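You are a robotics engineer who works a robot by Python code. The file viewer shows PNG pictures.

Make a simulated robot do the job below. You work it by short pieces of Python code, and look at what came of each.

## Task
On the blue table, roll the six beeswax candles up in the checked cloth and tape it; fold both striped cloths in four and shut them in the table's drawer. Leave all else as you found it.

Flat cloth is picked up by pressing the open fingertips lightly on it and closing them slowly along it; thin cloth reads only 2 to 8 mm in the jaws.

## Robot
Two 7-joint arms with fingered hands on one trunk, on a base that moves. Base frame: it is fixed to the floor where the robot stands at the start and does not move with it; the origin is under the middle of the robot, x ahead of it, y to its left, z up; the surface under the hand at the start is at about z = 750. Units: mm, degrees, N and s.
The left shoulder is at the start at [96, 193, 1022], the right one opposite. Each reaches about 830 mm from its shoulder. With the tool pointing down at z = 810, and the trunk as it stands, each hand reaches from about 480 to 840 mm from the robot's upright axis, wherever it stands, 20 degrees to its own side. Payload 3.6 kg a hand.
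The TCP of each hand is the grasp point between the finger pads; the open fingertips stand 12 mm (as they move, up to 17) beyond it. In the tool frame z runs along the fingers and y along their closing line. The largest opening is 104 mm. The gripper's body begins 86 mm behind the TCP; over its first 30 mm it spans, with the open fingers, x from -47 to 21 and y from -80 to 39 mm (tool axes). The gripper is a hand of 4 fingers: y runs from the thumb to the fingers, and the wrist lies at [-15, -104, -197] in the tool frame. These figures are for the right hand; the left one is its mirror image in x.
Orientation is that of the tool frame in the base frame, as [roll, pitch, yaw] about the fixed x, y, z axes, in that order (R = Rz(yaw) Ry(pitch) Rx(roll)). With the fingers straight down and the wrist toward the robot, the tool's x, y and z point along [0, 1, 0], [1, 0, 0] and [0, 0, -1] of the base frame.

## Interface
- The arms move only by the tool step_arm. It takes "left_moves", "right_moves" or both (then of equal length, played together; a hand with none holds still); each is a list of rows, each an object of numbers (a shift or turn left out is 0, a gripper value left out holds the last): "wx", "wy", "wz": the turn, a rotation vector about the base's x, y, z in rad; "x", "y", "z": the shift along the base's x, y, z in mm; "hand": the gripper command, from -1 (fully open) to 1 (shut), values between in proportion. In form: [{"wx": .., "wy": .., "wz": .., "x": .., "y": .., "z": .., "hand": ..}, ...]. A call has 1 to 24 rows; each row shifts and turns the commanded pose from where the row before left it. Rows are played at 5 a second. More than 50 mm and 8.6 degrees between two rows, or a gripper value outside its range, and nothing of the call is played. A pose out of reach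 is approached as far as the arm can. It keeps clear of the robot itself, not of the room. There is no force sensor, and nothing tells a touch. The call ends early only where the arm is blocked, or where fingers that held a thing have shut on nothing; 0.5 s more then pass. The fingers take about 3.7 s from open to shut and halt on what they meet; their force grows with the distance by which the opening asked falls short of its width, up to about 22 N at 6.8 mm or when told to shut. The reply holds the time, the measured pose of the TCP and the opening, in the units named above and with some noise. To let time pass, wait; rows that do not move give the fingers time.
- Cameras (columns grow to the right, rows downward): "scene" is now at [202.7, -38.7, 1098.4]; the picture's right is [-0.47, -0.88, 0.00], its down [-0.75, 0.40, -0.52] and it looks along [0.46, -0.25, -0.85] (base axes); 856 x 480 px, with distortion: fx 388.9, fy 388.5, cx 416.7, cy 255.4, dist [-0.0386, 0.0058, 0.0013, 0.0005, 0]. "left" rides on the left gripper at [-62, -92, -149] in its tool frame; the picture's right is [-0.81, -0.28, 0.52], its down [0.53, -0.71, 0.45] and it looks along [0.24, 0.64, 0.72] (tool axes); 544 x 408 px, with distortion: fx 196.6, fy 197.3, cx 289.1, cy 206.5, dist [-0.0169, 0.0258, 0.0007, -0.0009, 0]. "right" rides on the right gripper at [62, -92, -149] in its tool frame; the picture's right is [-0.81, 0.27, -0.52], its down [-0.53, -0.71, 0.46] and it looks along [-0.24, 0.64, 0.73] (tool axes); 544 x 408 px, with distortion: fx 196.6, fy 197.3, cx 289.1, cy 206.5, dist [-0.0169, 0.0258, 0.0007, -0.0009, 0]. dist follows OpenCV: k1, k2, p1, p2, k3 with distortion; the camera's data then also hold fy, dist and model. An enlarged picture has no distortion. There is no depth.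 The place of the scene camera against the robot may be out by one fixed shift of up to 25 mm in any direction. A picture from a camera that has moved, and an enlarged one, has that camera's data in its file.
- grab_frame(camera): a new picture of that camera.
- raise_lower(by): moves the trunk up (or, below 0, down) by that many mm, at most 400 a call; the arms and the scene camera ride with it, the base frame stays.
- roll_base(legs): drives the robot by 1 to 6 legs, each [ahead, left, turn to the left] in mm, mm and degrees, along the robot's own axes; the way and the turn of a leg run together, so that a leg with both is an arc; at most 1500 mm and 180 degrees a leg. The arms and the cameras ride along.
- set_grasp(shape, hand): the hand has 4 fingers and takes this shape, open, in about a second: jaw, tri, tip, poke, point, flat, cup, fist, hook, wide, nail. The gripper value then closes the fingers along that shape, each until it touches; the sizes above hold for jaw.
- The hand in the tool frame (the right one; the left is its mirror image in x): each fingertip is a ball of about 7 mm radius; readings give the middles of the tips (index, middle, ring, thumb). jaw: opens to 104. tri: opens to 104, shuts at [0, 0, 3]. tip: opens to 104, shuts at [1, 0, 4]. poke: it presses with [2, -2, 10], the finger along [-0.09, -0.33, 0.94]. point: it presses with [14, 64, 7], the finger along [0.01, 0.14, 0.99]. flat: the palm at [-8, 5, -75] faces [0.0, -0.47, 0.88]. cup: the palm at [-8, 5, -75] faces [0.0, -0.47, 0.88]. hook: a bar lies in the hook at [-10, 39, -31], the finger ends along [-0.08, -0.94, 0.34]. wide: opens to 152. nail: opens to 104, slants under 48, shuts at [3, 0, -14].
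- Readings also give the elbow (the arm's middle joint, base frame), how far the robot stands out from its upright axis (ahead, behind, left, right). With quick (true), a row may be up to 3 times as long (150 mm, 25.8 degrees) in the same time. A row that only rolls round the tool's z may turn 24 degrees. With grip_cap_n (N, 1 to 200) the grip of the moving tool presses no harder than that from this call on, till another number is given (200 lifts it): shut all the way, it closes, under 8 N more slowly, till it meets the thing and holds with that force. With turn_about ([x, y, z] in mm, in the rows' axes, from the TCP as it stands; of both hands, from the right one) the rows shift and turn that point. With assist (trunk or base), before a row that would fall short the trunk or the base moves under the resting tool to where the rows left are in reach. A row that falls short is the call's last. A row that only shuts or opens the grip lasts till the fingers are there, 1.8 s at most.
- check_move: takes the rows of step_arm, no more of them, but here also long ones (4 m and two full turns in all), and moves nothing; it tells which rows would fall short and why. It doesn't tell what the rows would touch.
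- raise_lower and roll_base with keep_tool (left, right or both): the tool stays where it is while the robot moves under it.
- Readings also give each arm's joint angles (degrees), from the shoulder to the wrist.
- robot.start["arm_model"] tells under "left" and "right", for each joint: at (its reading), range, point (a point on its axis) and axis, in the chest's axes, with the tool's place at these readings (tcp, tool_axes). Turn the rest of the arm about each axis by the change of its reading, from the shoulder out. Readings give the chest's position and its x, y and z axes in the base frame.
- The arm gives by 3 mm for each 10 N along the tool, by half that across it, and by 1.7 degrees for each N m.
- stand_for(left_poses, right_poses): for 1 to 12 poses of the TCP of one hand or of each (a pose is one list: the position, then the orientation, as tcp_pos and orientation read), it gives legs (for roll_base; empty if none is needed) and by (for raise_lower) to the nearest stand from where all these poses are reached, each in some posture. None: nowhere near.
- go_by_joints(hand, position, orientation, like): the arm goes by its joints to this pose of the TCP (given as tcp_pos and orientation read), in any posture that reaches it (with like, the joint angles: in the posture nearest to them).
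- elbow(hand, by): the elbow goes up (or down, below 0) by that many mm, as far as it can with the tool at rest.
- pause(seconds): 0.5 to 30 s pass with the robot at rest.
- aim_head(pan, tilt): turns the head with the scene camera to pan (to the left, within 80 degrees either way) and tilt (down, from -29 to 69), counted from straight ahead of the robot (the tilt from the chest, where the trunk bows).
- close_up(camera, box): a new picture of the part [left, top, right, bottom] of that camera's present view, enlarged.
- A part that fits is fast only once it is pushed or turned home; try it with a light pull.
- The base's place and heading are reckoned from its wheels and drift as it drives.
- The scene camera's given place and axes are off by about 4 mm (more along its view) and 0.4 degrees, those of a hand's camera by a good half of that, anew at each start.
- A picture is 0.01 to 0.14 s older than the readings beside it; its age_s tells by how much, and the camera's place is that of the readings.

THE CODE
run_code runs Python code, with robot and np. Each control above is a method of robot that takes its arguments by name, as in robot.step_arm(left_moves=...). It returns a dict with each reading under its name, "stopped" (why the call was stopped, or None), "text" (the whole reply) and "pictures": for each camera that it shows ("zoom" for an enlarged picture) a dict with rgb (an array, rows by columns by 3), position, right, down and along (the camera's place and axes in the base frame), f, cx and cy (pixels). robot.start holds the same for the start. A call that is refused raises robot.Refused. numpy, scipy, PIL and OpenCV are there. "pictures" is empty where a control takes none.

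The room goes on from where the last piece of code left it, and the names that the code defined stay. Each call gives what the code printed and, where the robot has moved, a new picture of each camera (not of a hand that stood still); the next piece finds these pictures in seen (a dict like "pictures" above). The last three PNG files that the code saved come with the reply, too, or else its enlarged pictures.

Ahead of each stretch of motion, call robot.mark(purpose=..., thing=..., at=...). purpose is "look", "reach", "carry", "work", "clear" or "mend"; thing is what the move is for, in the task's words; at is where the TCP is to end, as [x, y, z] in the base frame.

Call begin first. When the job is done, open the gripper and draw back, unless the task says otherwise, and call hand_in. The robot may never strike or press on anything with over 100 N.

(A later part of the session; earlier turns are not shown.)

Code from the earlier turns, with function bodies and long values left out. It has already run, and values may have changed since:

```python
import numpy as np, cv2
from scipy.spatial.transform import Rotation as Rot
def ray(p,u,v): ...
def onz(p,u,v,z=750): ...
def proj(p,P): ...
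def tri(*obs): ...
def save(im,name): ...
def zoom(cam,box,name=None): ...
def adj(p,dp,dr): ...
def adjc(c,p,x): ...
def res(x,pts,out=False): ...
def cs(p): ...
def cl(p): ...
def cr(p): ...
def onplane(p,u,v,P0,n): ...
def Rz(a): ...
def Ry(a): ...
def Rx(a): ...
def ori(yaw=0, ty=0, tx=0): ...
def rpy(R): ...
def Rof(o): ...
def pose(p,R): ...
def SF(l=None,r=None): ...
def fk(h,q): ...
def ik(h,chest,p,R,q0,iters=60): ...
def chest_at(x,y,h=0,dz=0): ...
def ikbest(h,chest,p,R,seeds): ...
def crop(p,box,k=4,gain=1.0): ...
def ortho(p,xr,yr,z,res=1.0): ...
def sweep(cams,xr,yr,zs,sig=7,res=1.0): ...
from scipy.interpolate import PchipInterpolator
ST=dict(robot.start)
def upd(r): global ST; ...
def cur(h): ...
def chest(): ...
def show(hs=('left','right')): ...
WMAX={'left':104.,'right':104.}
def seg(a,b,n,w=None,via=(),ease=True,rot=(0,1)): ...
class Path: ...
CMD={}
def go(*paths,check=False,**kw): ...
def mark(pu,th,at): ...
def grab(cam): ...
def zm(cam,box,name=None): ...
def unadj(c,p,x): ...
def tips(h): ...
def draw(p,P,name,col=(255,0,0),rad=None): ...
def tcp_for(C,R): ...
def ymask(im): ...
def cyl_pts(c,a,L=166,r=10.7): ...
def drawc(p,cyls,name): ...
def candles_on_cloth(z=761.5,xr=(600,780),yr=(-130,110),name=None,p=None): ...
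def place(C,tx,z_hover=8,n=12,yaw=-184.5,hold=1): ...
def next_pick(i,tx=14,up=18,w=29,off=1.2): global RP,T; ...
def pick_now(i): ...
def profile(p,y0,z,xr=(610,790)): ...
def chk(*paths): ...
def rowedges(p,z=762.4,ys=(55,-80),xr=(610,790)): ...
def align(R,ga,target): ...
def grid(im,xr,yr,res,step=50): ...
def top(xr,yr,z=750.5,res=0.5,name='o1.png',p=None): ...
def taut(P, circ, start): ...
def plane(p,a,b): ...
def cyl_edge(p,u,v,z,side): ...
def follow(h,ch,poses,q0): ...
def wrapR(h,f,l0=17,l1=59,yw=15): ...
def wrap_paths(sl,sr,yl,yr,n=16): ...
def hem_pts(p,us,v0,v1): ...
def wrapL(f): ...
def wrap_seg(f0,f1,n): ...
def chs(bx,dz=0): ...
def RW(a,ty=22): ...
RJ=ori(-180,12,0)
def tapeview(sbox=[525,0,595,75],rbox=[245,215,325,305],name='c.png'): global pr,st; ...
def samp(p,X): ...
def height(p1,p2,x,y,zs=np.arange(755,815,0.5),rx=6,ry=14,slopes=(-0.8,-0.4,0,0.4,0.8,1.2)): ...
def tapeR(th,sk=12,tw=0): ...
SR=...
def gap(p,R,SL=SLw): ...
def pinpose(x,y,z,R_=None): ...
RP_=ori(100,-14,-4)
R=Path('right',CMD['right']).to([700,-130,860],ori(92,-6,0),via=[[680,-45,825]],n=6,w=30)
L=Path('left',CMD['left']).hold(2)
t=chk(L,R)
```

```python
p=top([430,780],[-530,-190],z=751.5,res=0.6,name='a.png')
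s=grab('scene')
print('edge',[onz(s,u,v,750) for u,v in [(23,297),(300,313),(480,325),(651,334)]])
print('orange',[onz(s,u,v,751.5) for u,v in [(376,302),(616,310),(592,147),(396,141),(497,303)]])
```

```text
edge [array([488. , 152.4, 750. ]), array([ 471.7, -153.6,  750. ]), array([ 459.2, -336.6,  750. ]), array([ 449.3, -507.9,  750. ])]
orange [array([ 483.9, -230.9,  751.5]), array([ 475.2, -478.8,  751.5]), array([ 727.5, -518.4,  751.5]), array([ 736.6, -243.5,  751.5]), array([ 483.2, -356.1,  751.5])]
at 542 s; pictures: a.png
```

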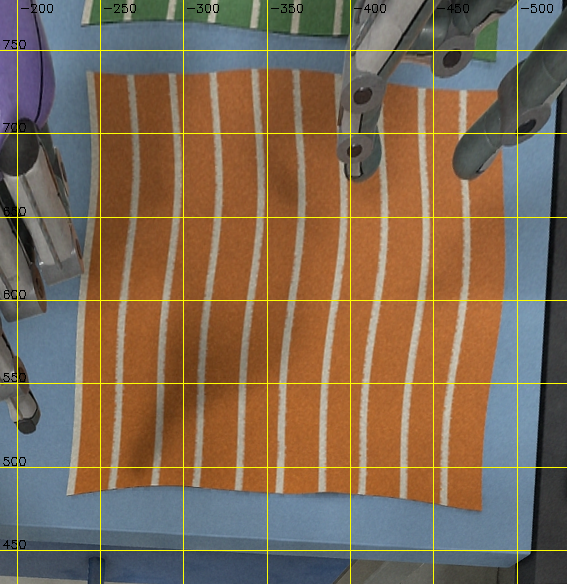

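```python
RLo=ori(-93,0,0); RRo=ori(87,-4,0)
L=Path('left',CMD['left']).to([501,-355.5,769],RLo,n=12,via=[[512,-315,822]],w=68)
R=Path('right',CMD['right']).to([719,-368,769],RRo,n=12,via=[[700,-378,835]],w=68)
def gap2(L,R):
    m=1e9
    for (pl_,Rl_,_),(pr_,Rr_,_) in zip(L.pts,R.pts):
        A=np.array([pr_+Rr_@np.array(c) for c,r in SR]); B=np.array([pl_+Rl_@(np.array(c)*[-1,1,1]) for c,r in SR]); rr=np.array([r for c,r in SR])
        m=min(m,(np.linalg.norm(A[:,None]-B[None],axis=2)-rr[:,None]-rr[None]).min())
    return round(m,1)
print(gap2(L,R))
t=chk(L,R)
if 'every row' in t and gap2(L,R)>15: go(L,R)
show(); print(tips('left')[[0,3]],tips('right')[[0,3]],ST['left_fingertips'],ST['right_fingertips'])
```

```text
79.3
every row is in reach
left fingertips at the last pose, as now bent (base frame): [[497.0, -413.0, 767.0], [510.0, -352.0, 816.0], [526.0, -350.0, 824.0], [503.0, -296.0, 767.0]]
right fingertips at the last pose, as now bent (base frame): [[720.0, -345.0, 765.0], [724.0, -372.0, 817.0], [740.0, -376.0, 826.0], [718.0, -391.0, 766.0]]
t 546.7 stopped None base [82.1, -275.8, 0.0] chest [160.8, -277.4, 1033.0]
  left [501.0, -355.6, 769.3] [179.9, -0.1, -2.8] w 73.3 q [121.0, 27.2, -93.6, 111.6, 89.1, -49.4, -10.5] el [466.0, 32.0, 990.0]
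  right [718.8, -367.9, 769.1] [-180.0, 4.0, 176.9] w 69.4 q [118.2, 30.5, -84.3, 63.7, 112.9, -64.7, -62.8] el [457.0, -604.0, 981.0]
[[ 498.8 -397.   765.9]
 [ 503.3 -313.6  765.4]] [[ 721.4 -326.8  764.9]
 [ 717.1 -409.8  765.9]] [[-0.2, 41.5, 3.5], [8.9, -3.2, -47.3], [25.3, -6.0, -55.3], [0.2, -42.1, 3.8]] [[-0.1, 41.2, 4.2], [-9.0, -4.3, -47.2], [-25.3, -6.8, -55.1], [-0.3, -41.9, 3.2]]
at 547 s; pictures: scene, right, left
```

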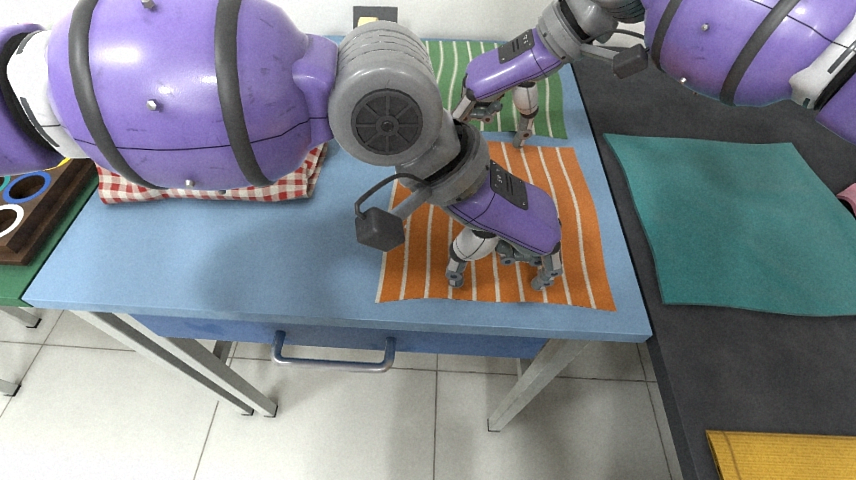

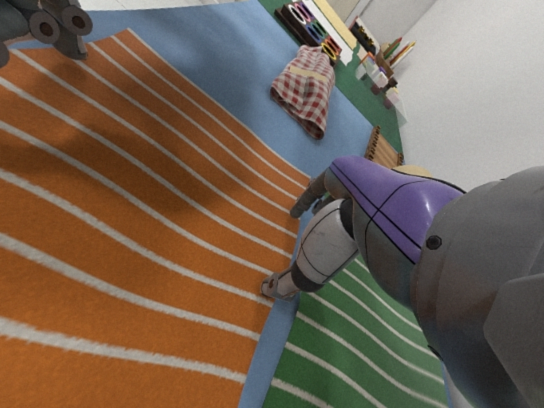

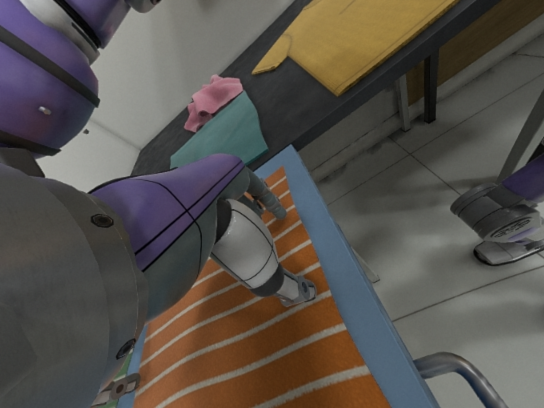

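```python
l=grab('left'); r=grab('right')
a=grid(ortho(l,[440,560],[-500,-220],751.5,0.4),[440,560],[-500,-220],0.4)
b=grid(ortho(r,[660,780],[-500,-220],751.5,0.4),[660,780],[-500,-220],0.4)
save(np.vstack([b,a]),'a.png')
```

```text
at 547 s; pictures: a.png
```

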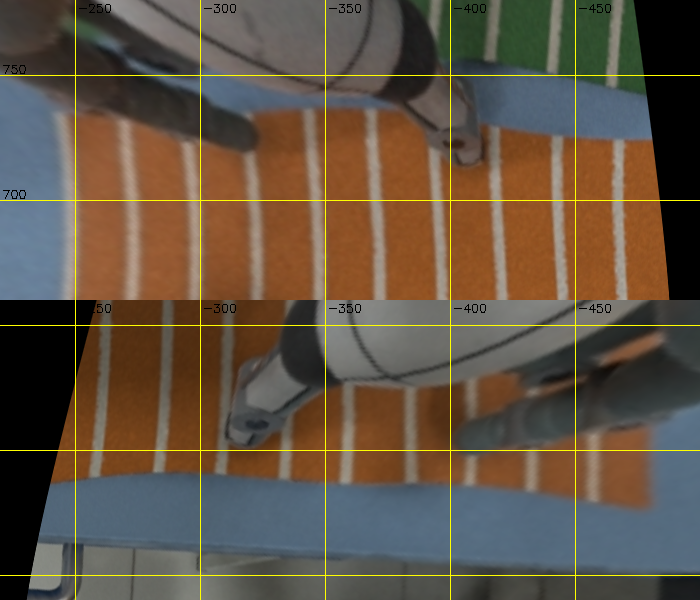

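```python
RLo=ori(-93,0,0.3); RRo=ori(87,-4,0.0)
L=Path('left',CMD['left']).to([503,-357,760.0],RLo,n=3,w=69).hold(1)
R=Path('right',CMD['right']).to([717.5,-367.7,760.0],RRo,n=3,w=69).hold(1)
for w in (65,61,57,53,49,45,41,37): L.hold(1,w); R.hold(1,w)
go(L,R,grip_cap_n=9); show(); print(tips('left')[[0,3]],tips('right')[[0,3]])
ps=zm('scene',[360,110,640,330],'a.png')
```

```text
t 551.5 stopped None base [82.1, -275.8, 0.0] chest [160.4, -277.4, 1033.0]
  left [502.3, -357.1, 761.4] [-179.6, -0.1, -2.9] w 24.6 q [120.3, 26.5, -94.1, 110.6, 88.4, -49.3, -10.8] el [467.0, 28.0, 986.0]
  right [717.4, -367.6, 761.2] [-180.0, 4.0, 176.9] w 25.0 q [117.3, 30.6, -84.2, 63.8, 112.5, -64.0, -63.1] el [456.0, -604.0, 977.0]
[[ 500.5 -373.8  758. ]
 [ 502.5 -341.8  759.2]] [[ 717.3 -353.4  757.8]
 [ 715.7 -383.4  759.1]]
at 552 s; pictures: scene, right, left, a.png
```

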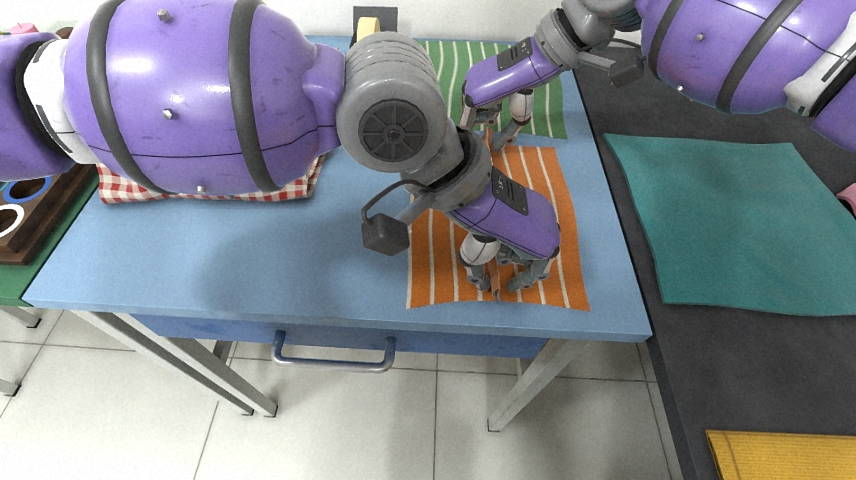

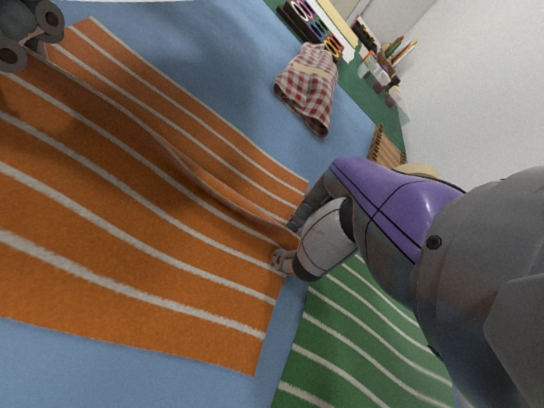

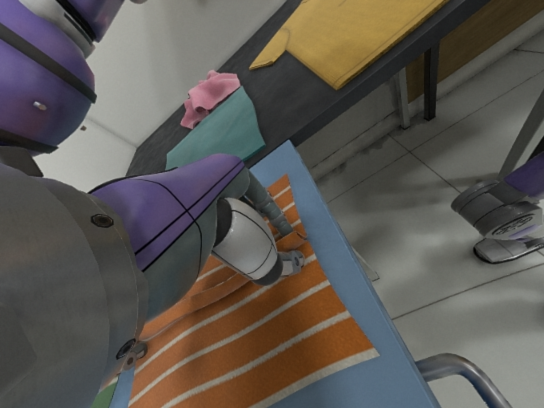

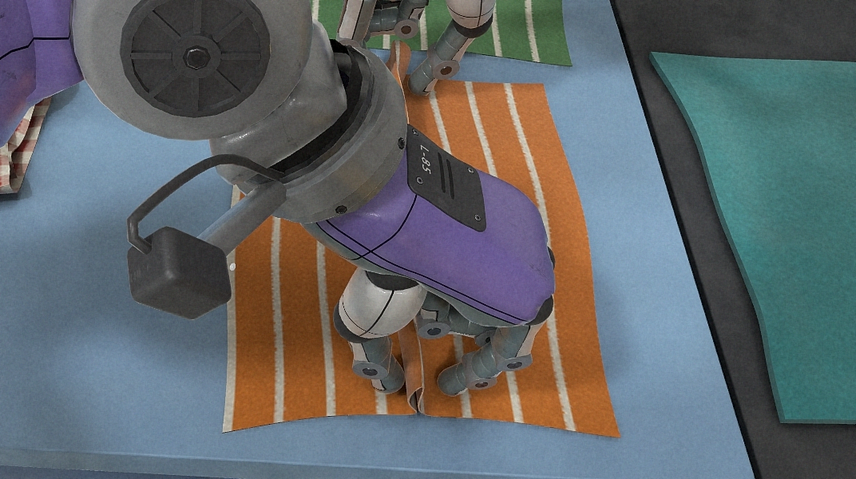

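```python
L=Path('left',CMD['left']); R=Path('right',CMD['right'])
for w in (28,20,14,9,4,0):
    L.add(L.a[0]+[0,0,0.2],None,w); R.add(R.a[0]+[0,0,0.2],None,w)
L.hold(1,0); R.hold(1,0)
ok=go(L,R,grip_cap_n=9); show(); print(ST['left_fingertips'],ST['right_fingertips'])
ps=zm('scene',[400,230,600,330],'a.png'); pr=zm('right',[220,180,360,320],'b.png')
```

```text
t 554.6 stopped None base [82.1, -275.8, 0.0] chest [160.8, -277.4, 1033.0]
  left [502.6, -357.0, 761.9] [-179.6, -0.1, -2.9] w 12.9 q [120.4, 26.6, -94.1, 110.7, 88.4, -49.4, -10.8] el [467.0, 28.0, 986.0]
  right [717.4, -367.8, 761.5] [-180.0, 4.0, 176.9] w 9.8 q [117.3, 30.7, -84.2, 64.0, 112.4, -64.0, -63.0] el [456.0, -605.0, 977.0]
[[-1.4, 7.1, 2.5], [8.1, -2.2, -58.4], [25.1, -4.1, -66.0], [-1.5, -8.2, 1.4]] [[2.2, 6.3, 1.5], [-8.7, -2.0, -59.5], [-26.0, -3.8, -66.8], [1.6, -8.3, 0.2]]
at 555 s; pictures: scene, right, left, a.png, b.png
```

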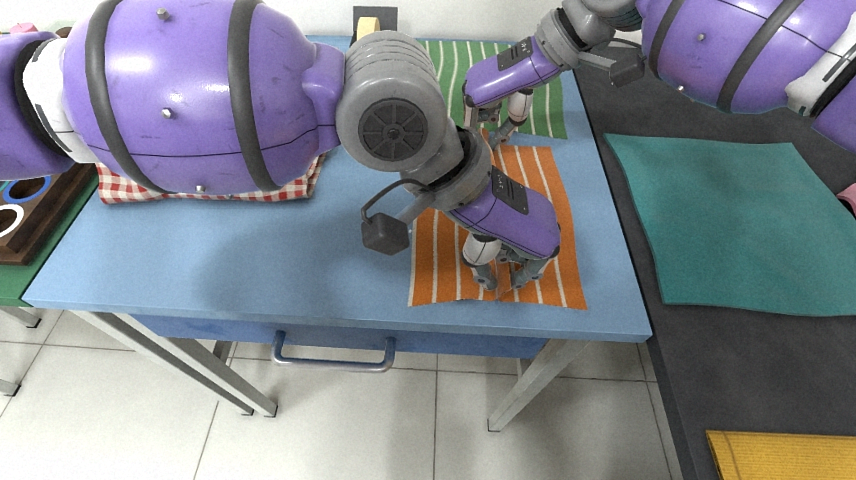

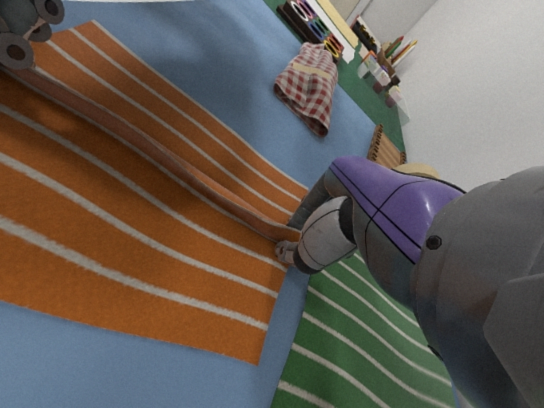

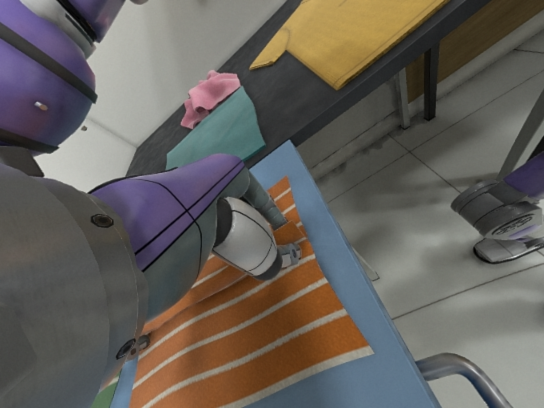

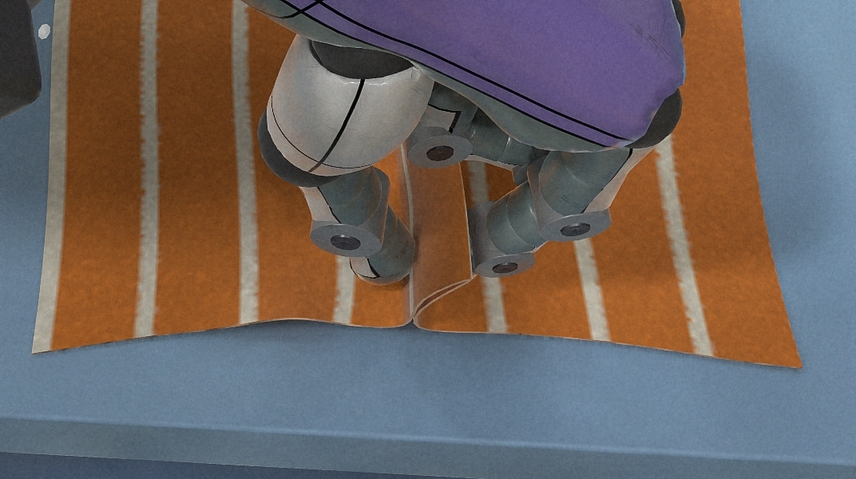

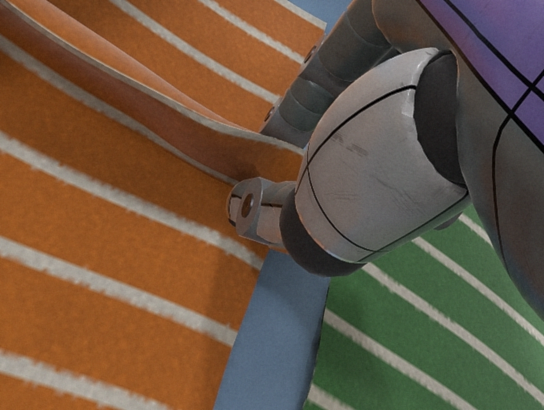

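```python
mark('work','orange striped cloth',[463,-205,766])
L=Path('left',CMD['left']).to([457,-335,872],n=9,via=[[498,-357,850]])
R=Path('right',CMD['right']).to([673,-346.5,872],n=9,via=[[713.5,-368,850]])
t=chk(L,R)
if 'every row' in t: ok=go(L,R)
show()
pl=zm('left',[150,130,440,408],'b.png'); pr=zm('right',[0,60,380,380],'c.png')
```

```text
every row is in reach
left fingertips at the last pose, as now bent (base frame): [[455.0, -342.0, 870.0], [465.0, -334.0, 930.0], [482.0, -332.0, 938.0], [456.0, -327.0, 871.0]]
right fingertips at the last pose, as now bent (base frame): [[671.0, -340.0, 870.0], [678.0, -350.0, 932.0], [694.0, -352.0, 940.0], [671.0, -355.0, 871.0]]
t 556.9 stopped None base [82.1, -275.8, 0.0] chest [160.4, -277.4, 1034.7]
  left [456.6, -334.9, 872.2] [-179.6, -0.1, -2.8] w 12.9 q [131.4, 32.0, -85.4, 123.2, 97.9, -57.1, -1.4] el [456.0, 55.0, 1048.0]
  right [672.4, -346.6, 872.5] [-179.9, 4.1, 176.8] w 10.1 q [128.9, 36.3, -84.6, 81.1, 113.6, -67.3, -46.7] el [444.0, -632.0, 1036.0]
at 558 s; pictures: scene, right, left, b.png, c.png
```

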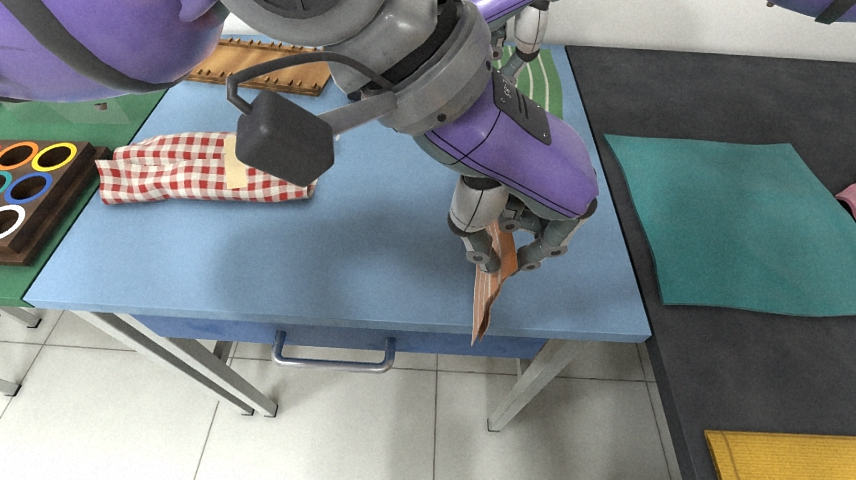

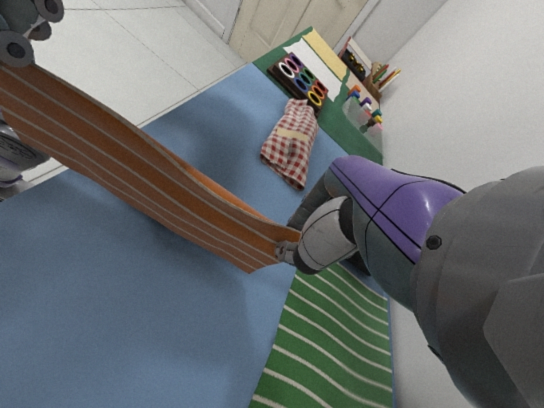

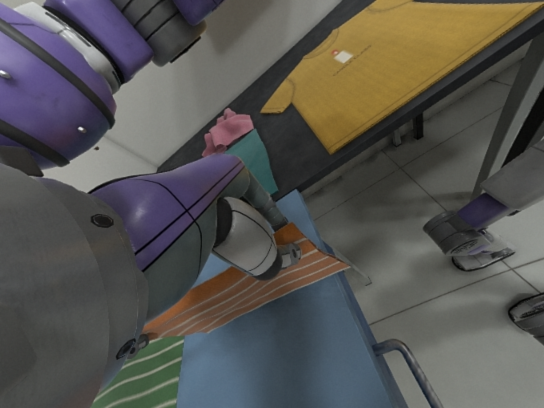

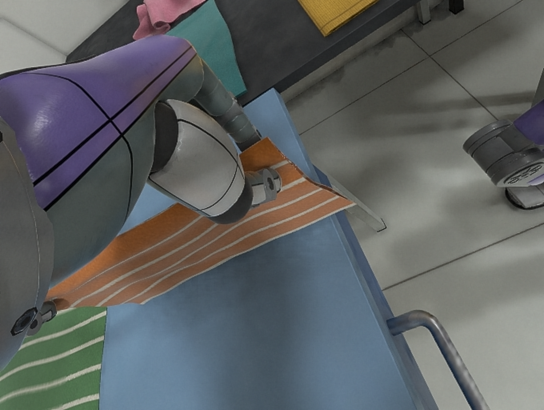

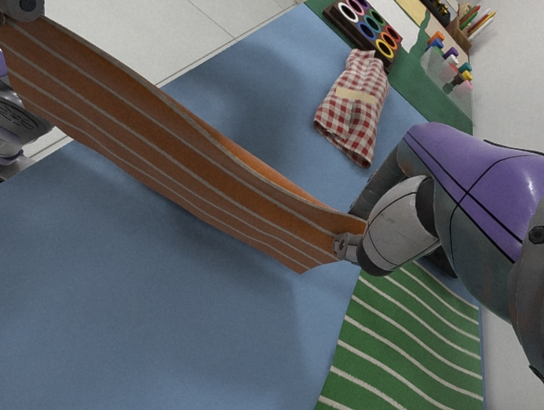

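```python
s=grab('scene')
print('near bottom',tri((s,472.5,346),(pl,353,204)))
for uv in [(301,273),(230,235),(170,198),(100,155),(40,115)]:
    print('R hem',uv,onplane(pr,*uv,np.array([560,-341,800.]),np.array([0.05,1,0.])))
for uv in [(353,204),(300,228),(230,256),(190,280),(140,303)]:
    print('L hem',uv,onplane(pl,*uv,np.array([560,-339,800.]),np.array([0.05,1,0.])))
print('edge',[onz(pl,u,v,750) for u,v in [(320,190),(380,320),(415,400)]])
```

```text
near bottom (array([ 435.6, -327.6,  756.5]), [1.3, 1.3])
R hem (301, 273) [ 687.9 -347.4  761.1]
R hem (230, 235) [ 606.9 -343.3  757.8]
R hem (170, 198) [ 547.4 -340.4  765.9]
R hem (100, 155) [ 490.8 -337.5  773.2]
R hem (40, 115) [ 451.9 -335.6  783.4]
L hem (353, 204) [ 438.2 -332.9  744. ]
L hem (300, 228) [ 491.5 -335.6  752.6]
L hem (230, 256) [ 559.5 -339.   773.4]
L hem (190, 280) [ 616.2 -341.8  766.7]
L hem (140, 303) [ 677.4 -344.9  775.3]
edge [array([ 458.2, -358. ,  750. ]), array([ 463.3, -249.8,  750. ]), array([ 466.4, -206.3,  750. ])]
at 558 s; pictures: none, as the robot has not moved
```

```python
def RxB(a): return Rot.from_euler('x',a,degrees=True).as_matrix()
def lay(y0,y1,xl,xr,dyr,RL_,RR_,z0=872,z1=768,tilt=-20,n=13):
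    L=Path('left',CMD['left']); R=Path('right',CMD['right']); sl=CMD['left'][0]; sr=CMD['right'][0]
    fz=PchipInterpolator([0,0.17,0.47,0.77,1],[0,0.11,0.47,0.81,1])
    for i in range(1,n+1):
        u=i/n; f=0.6*u+0.4*(3*u*u-2*u**3); y=y0+(y1-y0)*f; z=z0+(z1-z0)*float(fz(f)); Q=RxB(tilt*np.clip((f-0.4)/0.6,0,1))
        L.add([sl[0]+(xl-sl[0])*f,y,z],Q@RL_); R.add([sr[0]+(xr-sr[0])*f,y+dyr,z],Q@RR_)
    return L,R
L,R=lay(-335,-204,461,677,-12,RLo,RRo)
t=chk(L,R)
if 'every row' in t: ok=go(L,R)
show()
ps=zm('scene',[280,130,520,360],'a.png'); pl=zm('left',[150,100,440,380],'b.png'); pr=zm('right',[0,40,380,380],'c.png')
```

```text
every row is in reach
left fingertips at the last pose, as now bent (base frame): [[459.0, -211.0, 769.0], [469.0, -183.0, 822.0], [486.0, -179.0, 829.0], [461.0, -197.0, 764.0]]
right fingertips at the last pose, as now bent (base frame): [[676.0, -210.0, 764.0], [682.0, -199.0, 825.0], [698.0, -198.0, 833.0], [676.0, -224.0, 770.0]]
t 561.2 stopped None base [82.1, -275.8, 0.0] chest [160.7, -277.5, 1033.4]
  left [461.9, -203.5, 768.6] [160.3, -1.1, -2.7] w 12.9 q [102.3, 67.3, -83.1, 126.1, 117.6, -39.9, -57.7] el [313.0, 192.0, 963.0]
  right [676.8, -216.0, 768.0] [-160.0, 4.7, 178.4] w 10.1 q [127.8, 4.9, -98.7, 61.7, 100.5, -66.1, -34.3] el [490.0, -469.0, 1023.0]
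at 561 s; pictures: scene, right, left, a.png, b.png, c.png
```

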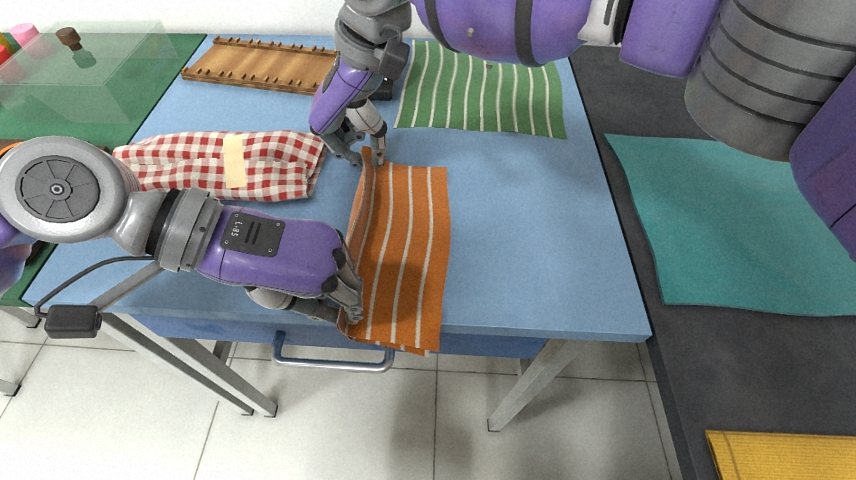

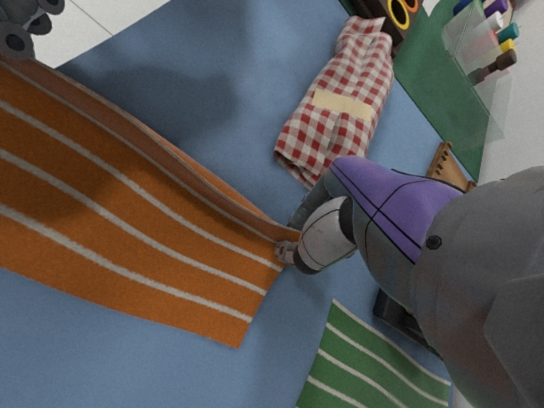

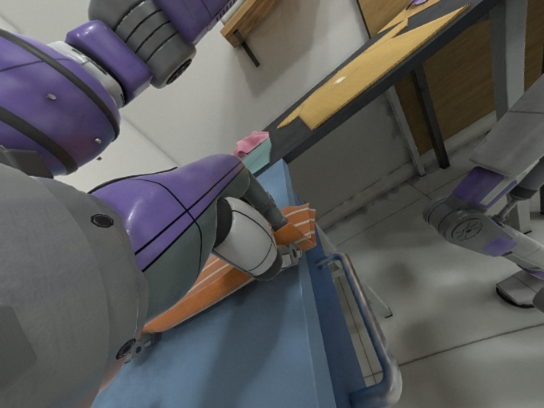

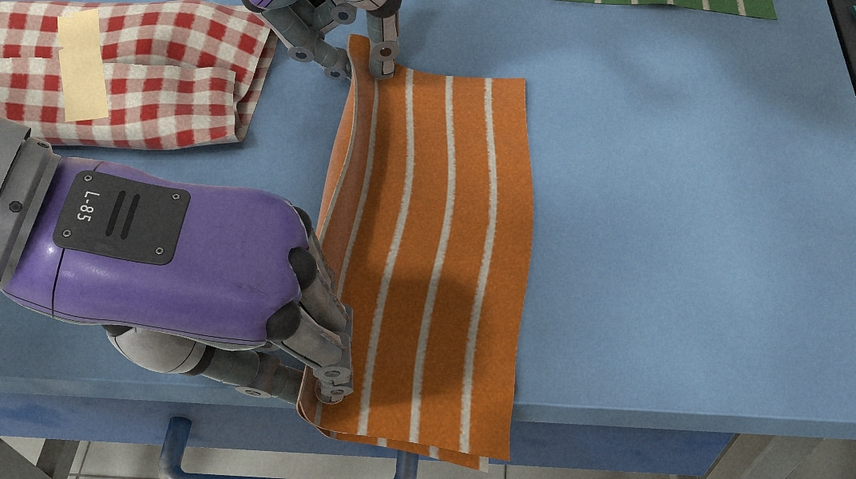

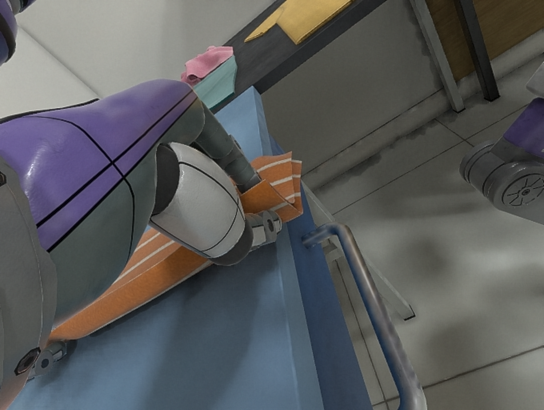

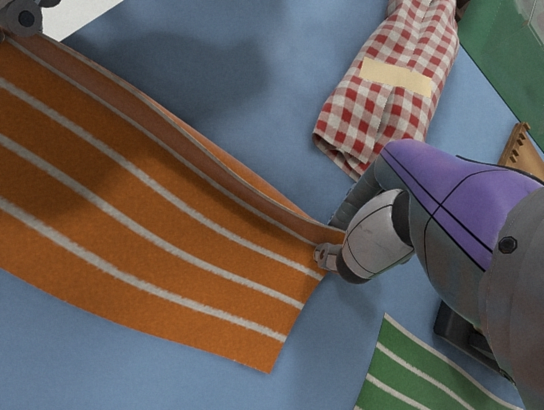

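```python
mark('clear','orange striped cloth',[465,-178,815])
L=Path('left',CMD['left']); R=Path('right',CMD['right'])
for d,w in (([0,1,1],14),([0,2,1.5],20),([0,3,2],26),([0,5,2],30),([0,6,3],32),([0,6,6],32),([0,3,12],32),([0,0,18],32)):
    L.add(L.a[0]+d,None,w); R.add(R.a[0]+d,None,w)
t=chk(L,R)
if 'every row' in t: ok=go(L,R)
show()
ps=zm('scene',[280,130,520,360],'a.png'); pl=zm('left',[150,100,440,380],'b.png'); pr=zm('right',[0,40,380,380],'c.png')
```

```text
every row is in reach
left fingertips at the last pose, as now bent (base frame): [[459.0, -185.0, 814.0], [469.0, -157.0, 868.0], [486.0, -153.0, 875.0], [461.0, -171.0, 810.0]]
right fingertips at the last pose, as now bent (base frame): [[676.0, -184.0, 809.0], [682.0, -173.0, 871.0], [698.0, -172.0, 879.0], [676.0, -198.0, 815.0]]
t 563.2 stopped None base [82.1, -275.8, 0.0] chest [160.4, -277.5, 1034.2]
  left [460.6, -178.1, 813.9] [160.4, -1.1, -2.7] w 31.6 q [107.8, 72.7, -80.6, 127.8, 124.9, -45.6, -58.5] el [292.0, 204.0, 988.0]
  right [676.5, -189.8, 814.0] [-160.1, 4.8, 178.4] w 32.0 q [131.1, 0.4, -95.5, 57.0, 102.1, -70.9, -34.1] el [488.0, -444.0, 1043.0]
at 563 s; pictures: scene, right, left, a.png, b.png, c.png
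```

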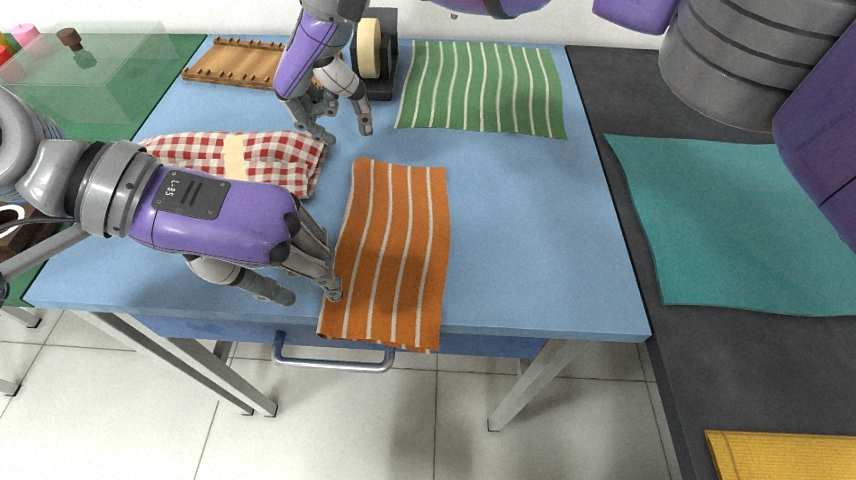

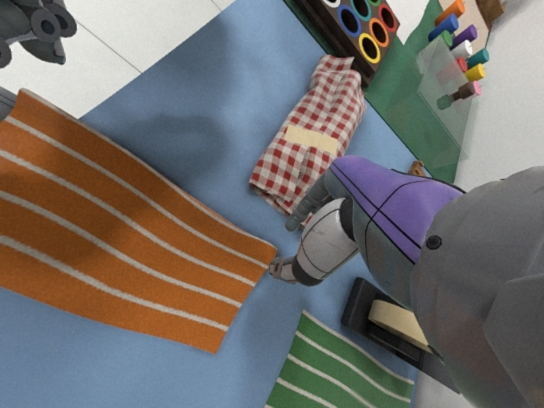

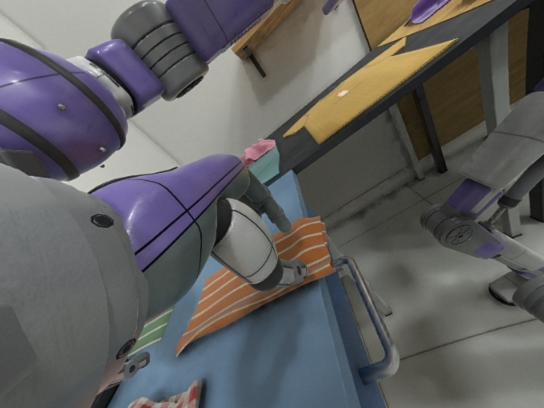

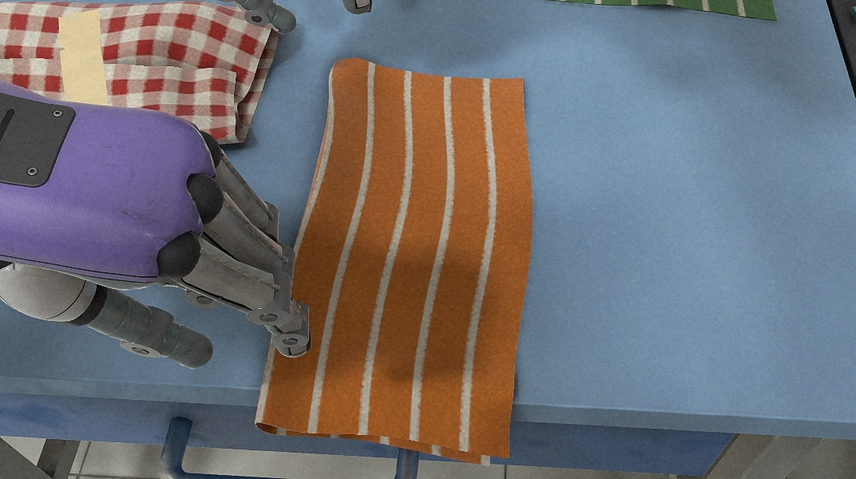

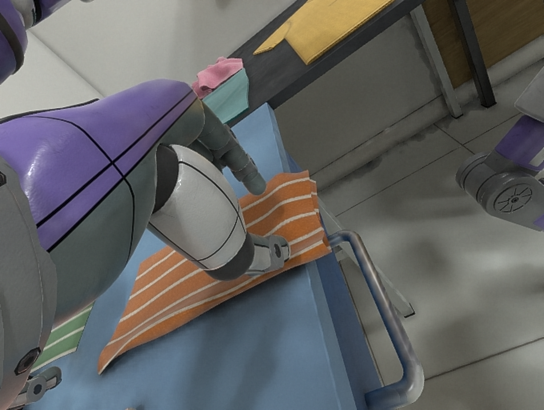

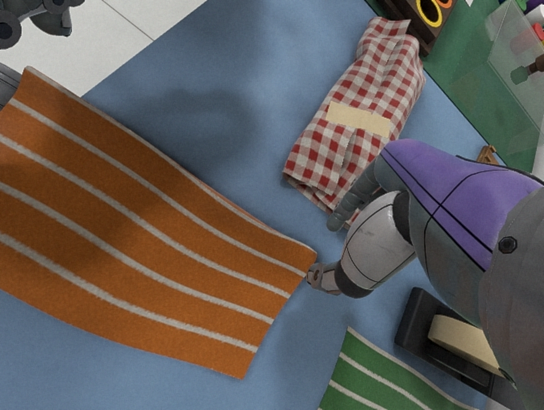

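```python
p=top([730,1050],[-540,-200],z=751.5,res=0.6,name='a.png')
```

```text
at 563 s; pictures: a.png
```

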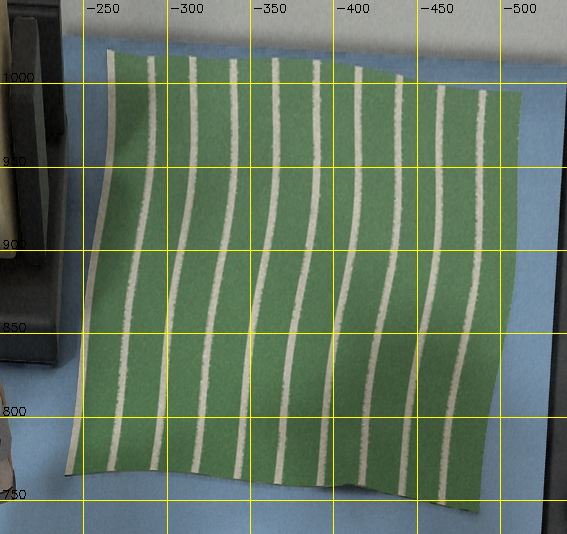

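```python
RLg=ori(-96,0,0.3); RRg=ori(87,-20,0.0)
mark('reach','green striped cloth',[776,-366,760])
L=Path('left',CMD['left']).to([580,-366,815],RLg,n=10,via=[[510,-270,835]],w=69)
R=Path('right',CMD['right']).to([780,-387,815],RRg,n=10,via=[[715,-290,835]],w=69)
print(gap2(L,R))
t=chk(L,R)
if 'every row' in t and gap2(L,R)>15:
    go(L,R)
    upd(robot.roll_base(legs=[[190,3,0]])); show()
    CMD['left']=cur('left'); CMD['right']=cur('right')
    l=grab('left'); r=grab('right')
    a=grid(ortho(l,[710,830],[-520,-220],751.5,0.4),[710,830],[-520,-220],0.4)
    b=grid(ortho(r,[930,1050],[-520,-220],751.5,0.4),[930,1050],[-520,-220],0.4)
    save(np.vstack([b,a]),'a.png')
```

```text
58.8
every row is in reach
left fingertips at the last pose, as now bent (base frame): [[578.0, -389.0, 811.0], [590.0, -363.0, 862.0], [606.0, -362.0, 870.0], [583.0, -342.0, 812.0]]
right fingertips at the last pose, as now bent (base frame): [[783.0, -364.0, 811.0], [771.0, -391.0, 862.0], [784.0, -394.0, 876.0], [780.0, -411.0, 812.0]]
t 567.5 stopped None base [265.6, -274.5, -0.4] chest [349.0, -273.6, 1034.0]
  left [768.3, -361.8, 814.8] [-179.7, 0.1, -5.7] w 69.0 q [124.3, 20.3, -88.3, 90.2, 105.6, -58.3, -30.8] el [667.0, -0.0, 1010.0]
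  right [968.5, -382.8, 814.7] [-180.0, 19.7, 176.9] w 69.0 q [122.0, 31.1, -83.7, 61.3, 109.6, -57.6, -70.8] el [646.0, -603.0, 1002.0]
at 568 s; pictures: scene, right, left, a.png
```

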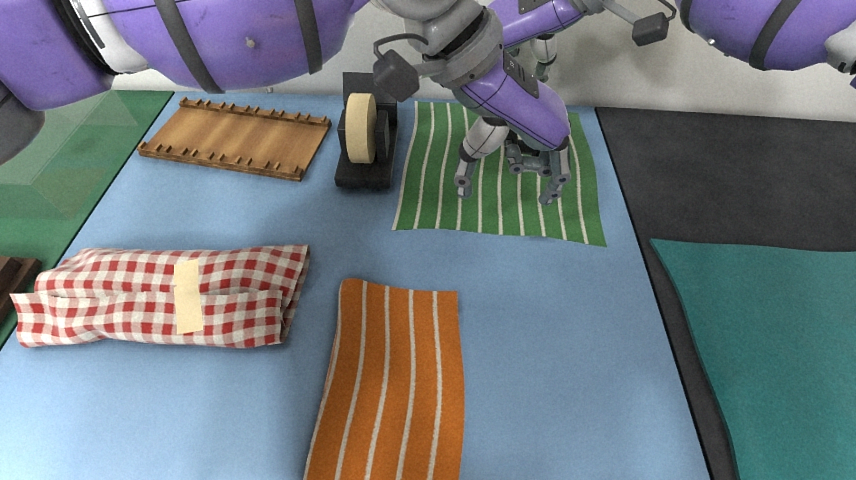

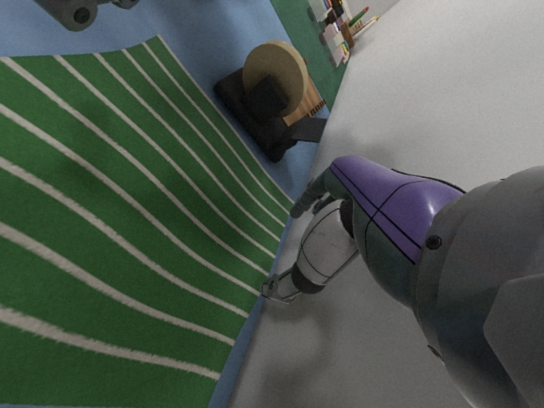

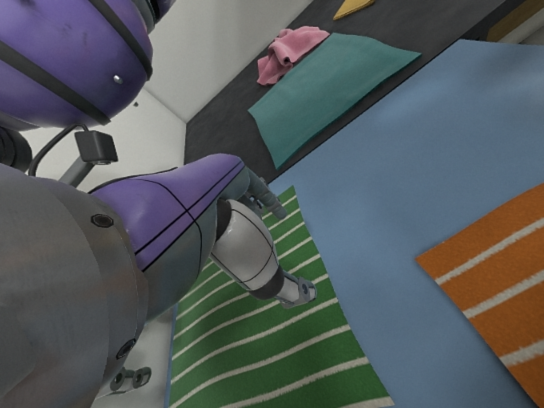

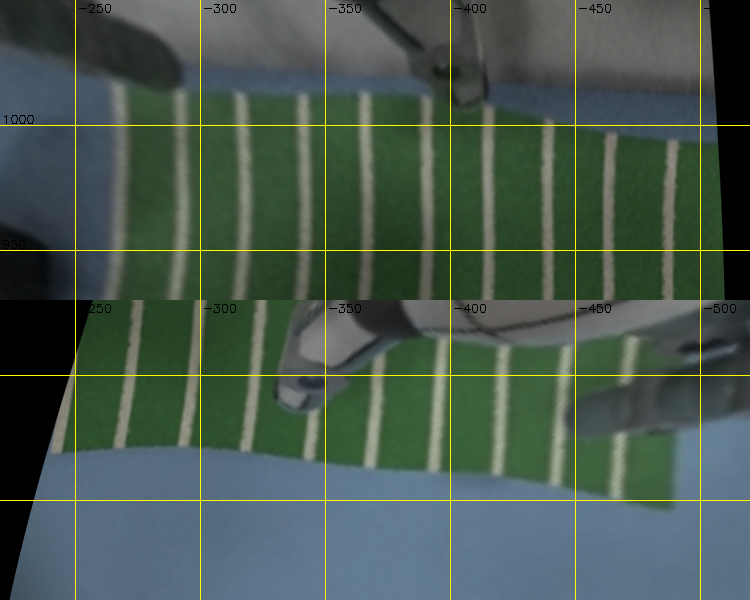

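```python
RLg=ori(-95,0,0.3); RRg=ori(86,-20,0.0)
L=Path('left',CMD['left']).to([779,-367.5,769],RLg,n=4,w=69).to([779,-367.5,760.0],RLg,n=2).hold(1)
R=Path('right',CMD['right']).to([985,-389,769],RRg,n=4,w=69).to([985,-389,759.7],RRg,n=2).hold(1)
for w in (65,61,57,53,49,45,41,37): L.hold(1,w); R.hold(1,w)
t=chk(L,R)
if 'every row' in t: go(L,R,grip_cap_n=9)
show(); print(tips('left')[[0,3]],tips('right')[[0,3]])
ps=zm('scene',[380,80,630,260],'a.png')
```

```text
every row is in reach
left fingertips at the last pose, as now bent (base frame): [[775.0, -408.0, 756.0], [788.0, -364.0, 807.0], [804.0, -363.0, 815.0], [783.0, -324.0, 758.0]]
right fingertips at the last pose, as now bent (base frame): [[989.0, -348.0, 756.0], [976.0, -392.0, 807.0], [989.0, -396.0, 821.0], [983.0, -432.0, 757.0]]
t 572.9 stopped None base [272.1, -272.7, 0.1] chest [348.5, -273.5, 1034.1]
  left [778.6, -367.5, 761.2] [-179.7, 0.1, -5.3] w 26.9 q [118.4, 18.2, -89.7, 85.6, 102.1, -55.3, -34.4] el [667.0, -11.0, 978.0]
  right [985.0, -388.5, 761.6] [179.9, 20.3, 175.9] w 30.0 q [116.0, 27.4, -81.6, 52.7, 109.1, -54.9, -77.9] el [651.0, -584.0, 972.0]
[[ 776.3 -383.   759.5]
 [ 779.7 -350.8  759.4]] [[ 988.  -368.6  759. ]
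 [ 984.9 -407.3  759.7]]
at 573 s; pictures: scene, right, left, a.png
```

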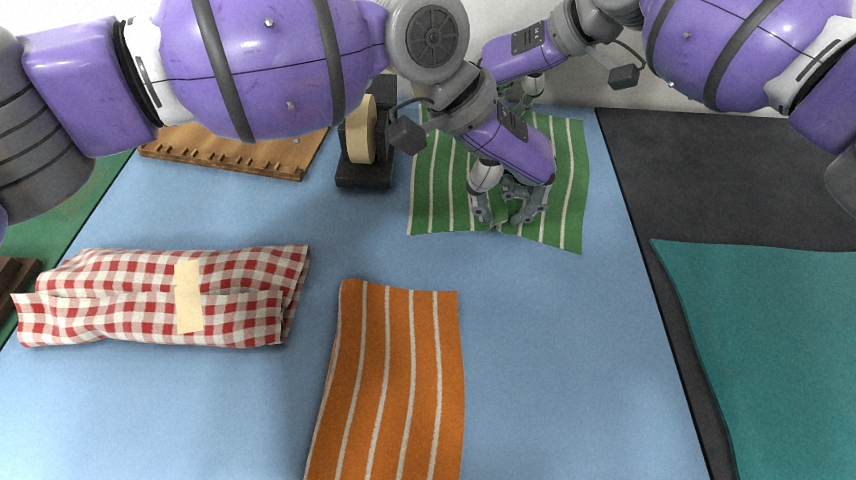

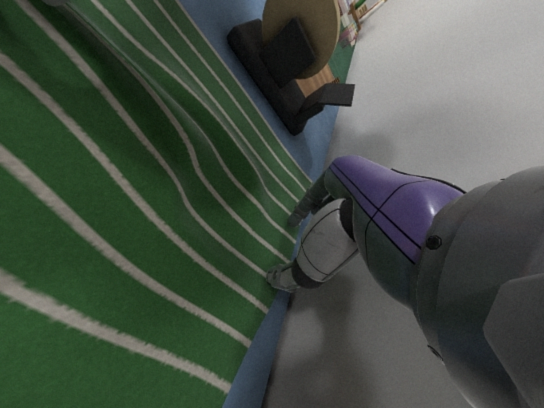

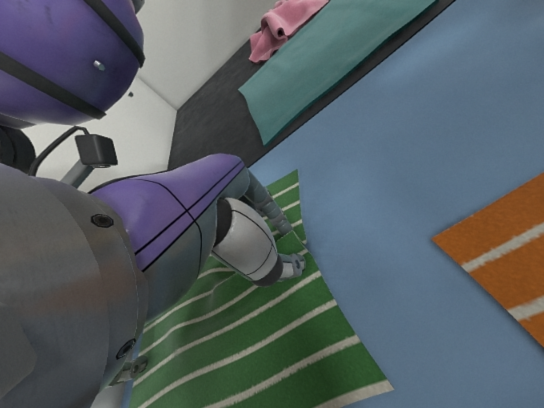

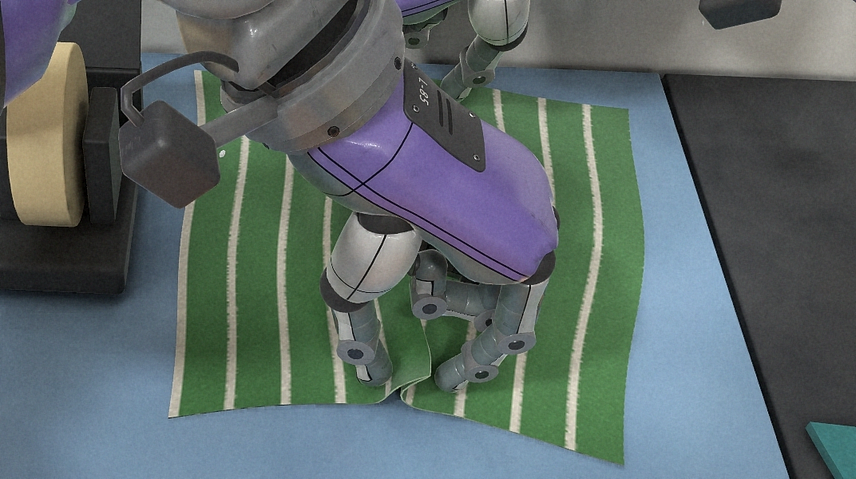

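```python
mark('mend','green striped cloth',[985,-389,760])
L=Path('left',CMD['left']); R=Path('right',CMD['right']).to([984,-389,772],RRg,n=2)
for w in (28,20,14,9,4,0): L.add(L.a[0]+[0,0,0.2],None,w)
L.hold(2,0).by([-2,0,22],n=3)
R.hold(9,69)
ok=go(L,R,grip_cap_n=9); show(); print(ST['left_fingertips'])
ps=zm('scene',[380,80,630,260],'a.png'); pr=zm('right',[130,100,380,380],'b.png')
```

```text
t 577.4 stopped None base [272.1, -272.7, 0.1] chest [349.2, -273.5, 1033.7]
  left [777.7, -367.1, 784.0] [-179.6, 0.1, -5.2] w 10.1 q [121.2, 18.6, -89.5, 86.8, 103.8, -56.4, -33.0] el [669.0, -9.0, 992.0]
  right [984.2, -389.1, 772.5] [179.9, 20.2, 175.9] w 66.3 q [117.0, 28.0, -81.4, 54.0, 108.7, -55.8, -76.5] el [651.0, -587.0, 977.0]
[[-1.5, 7.0, 2.2], [8.4, -2.6, -57.3], [25.4, -3.9, -66.0], [-1.4, -6.3, 1.2]]
at 578 s; pictures: scene, right, left, a.png, b.png
```

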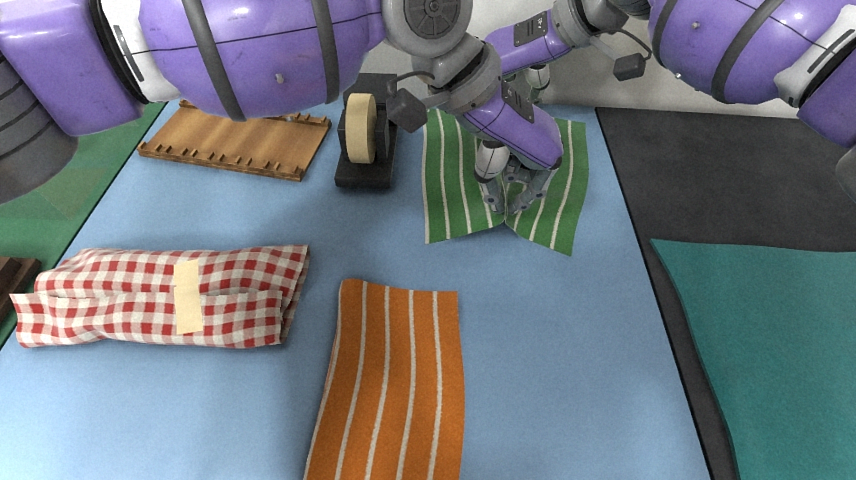

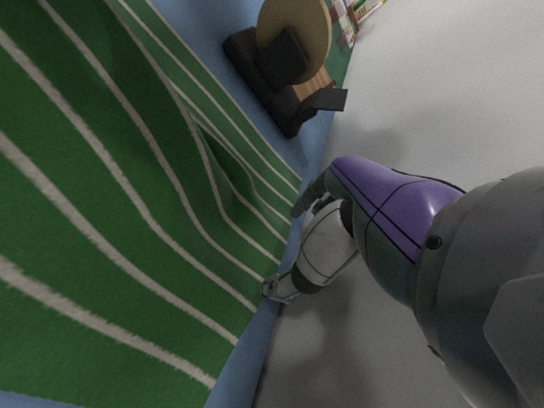

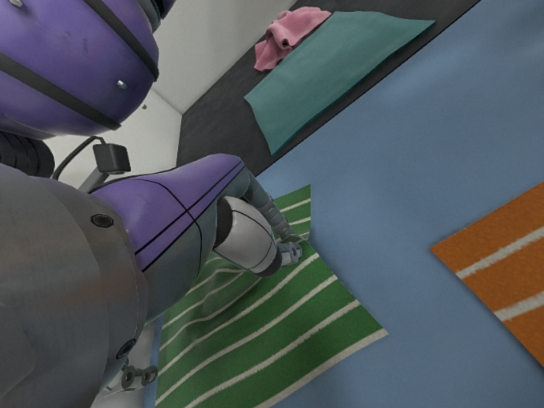

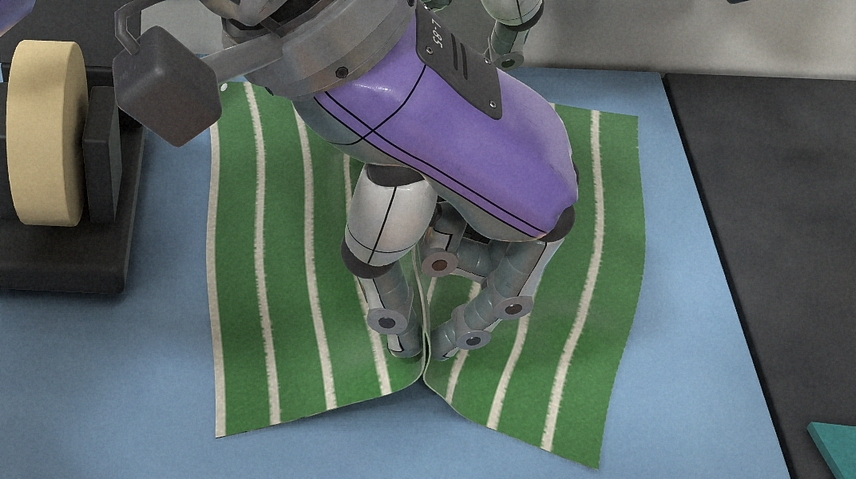

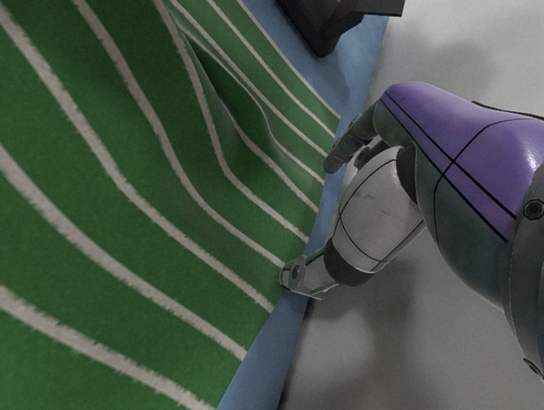

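```python
r=grab('right')
save(grid(ortho(r,[860,1040],[-520,-240],751.5,0.4),[860,1040],[-520,-240],0.4),'a.png')
pl=zm('left',[100,220,300,408],'b.png')
```

```text
at 578 s; pictures: a.png, b.png
```

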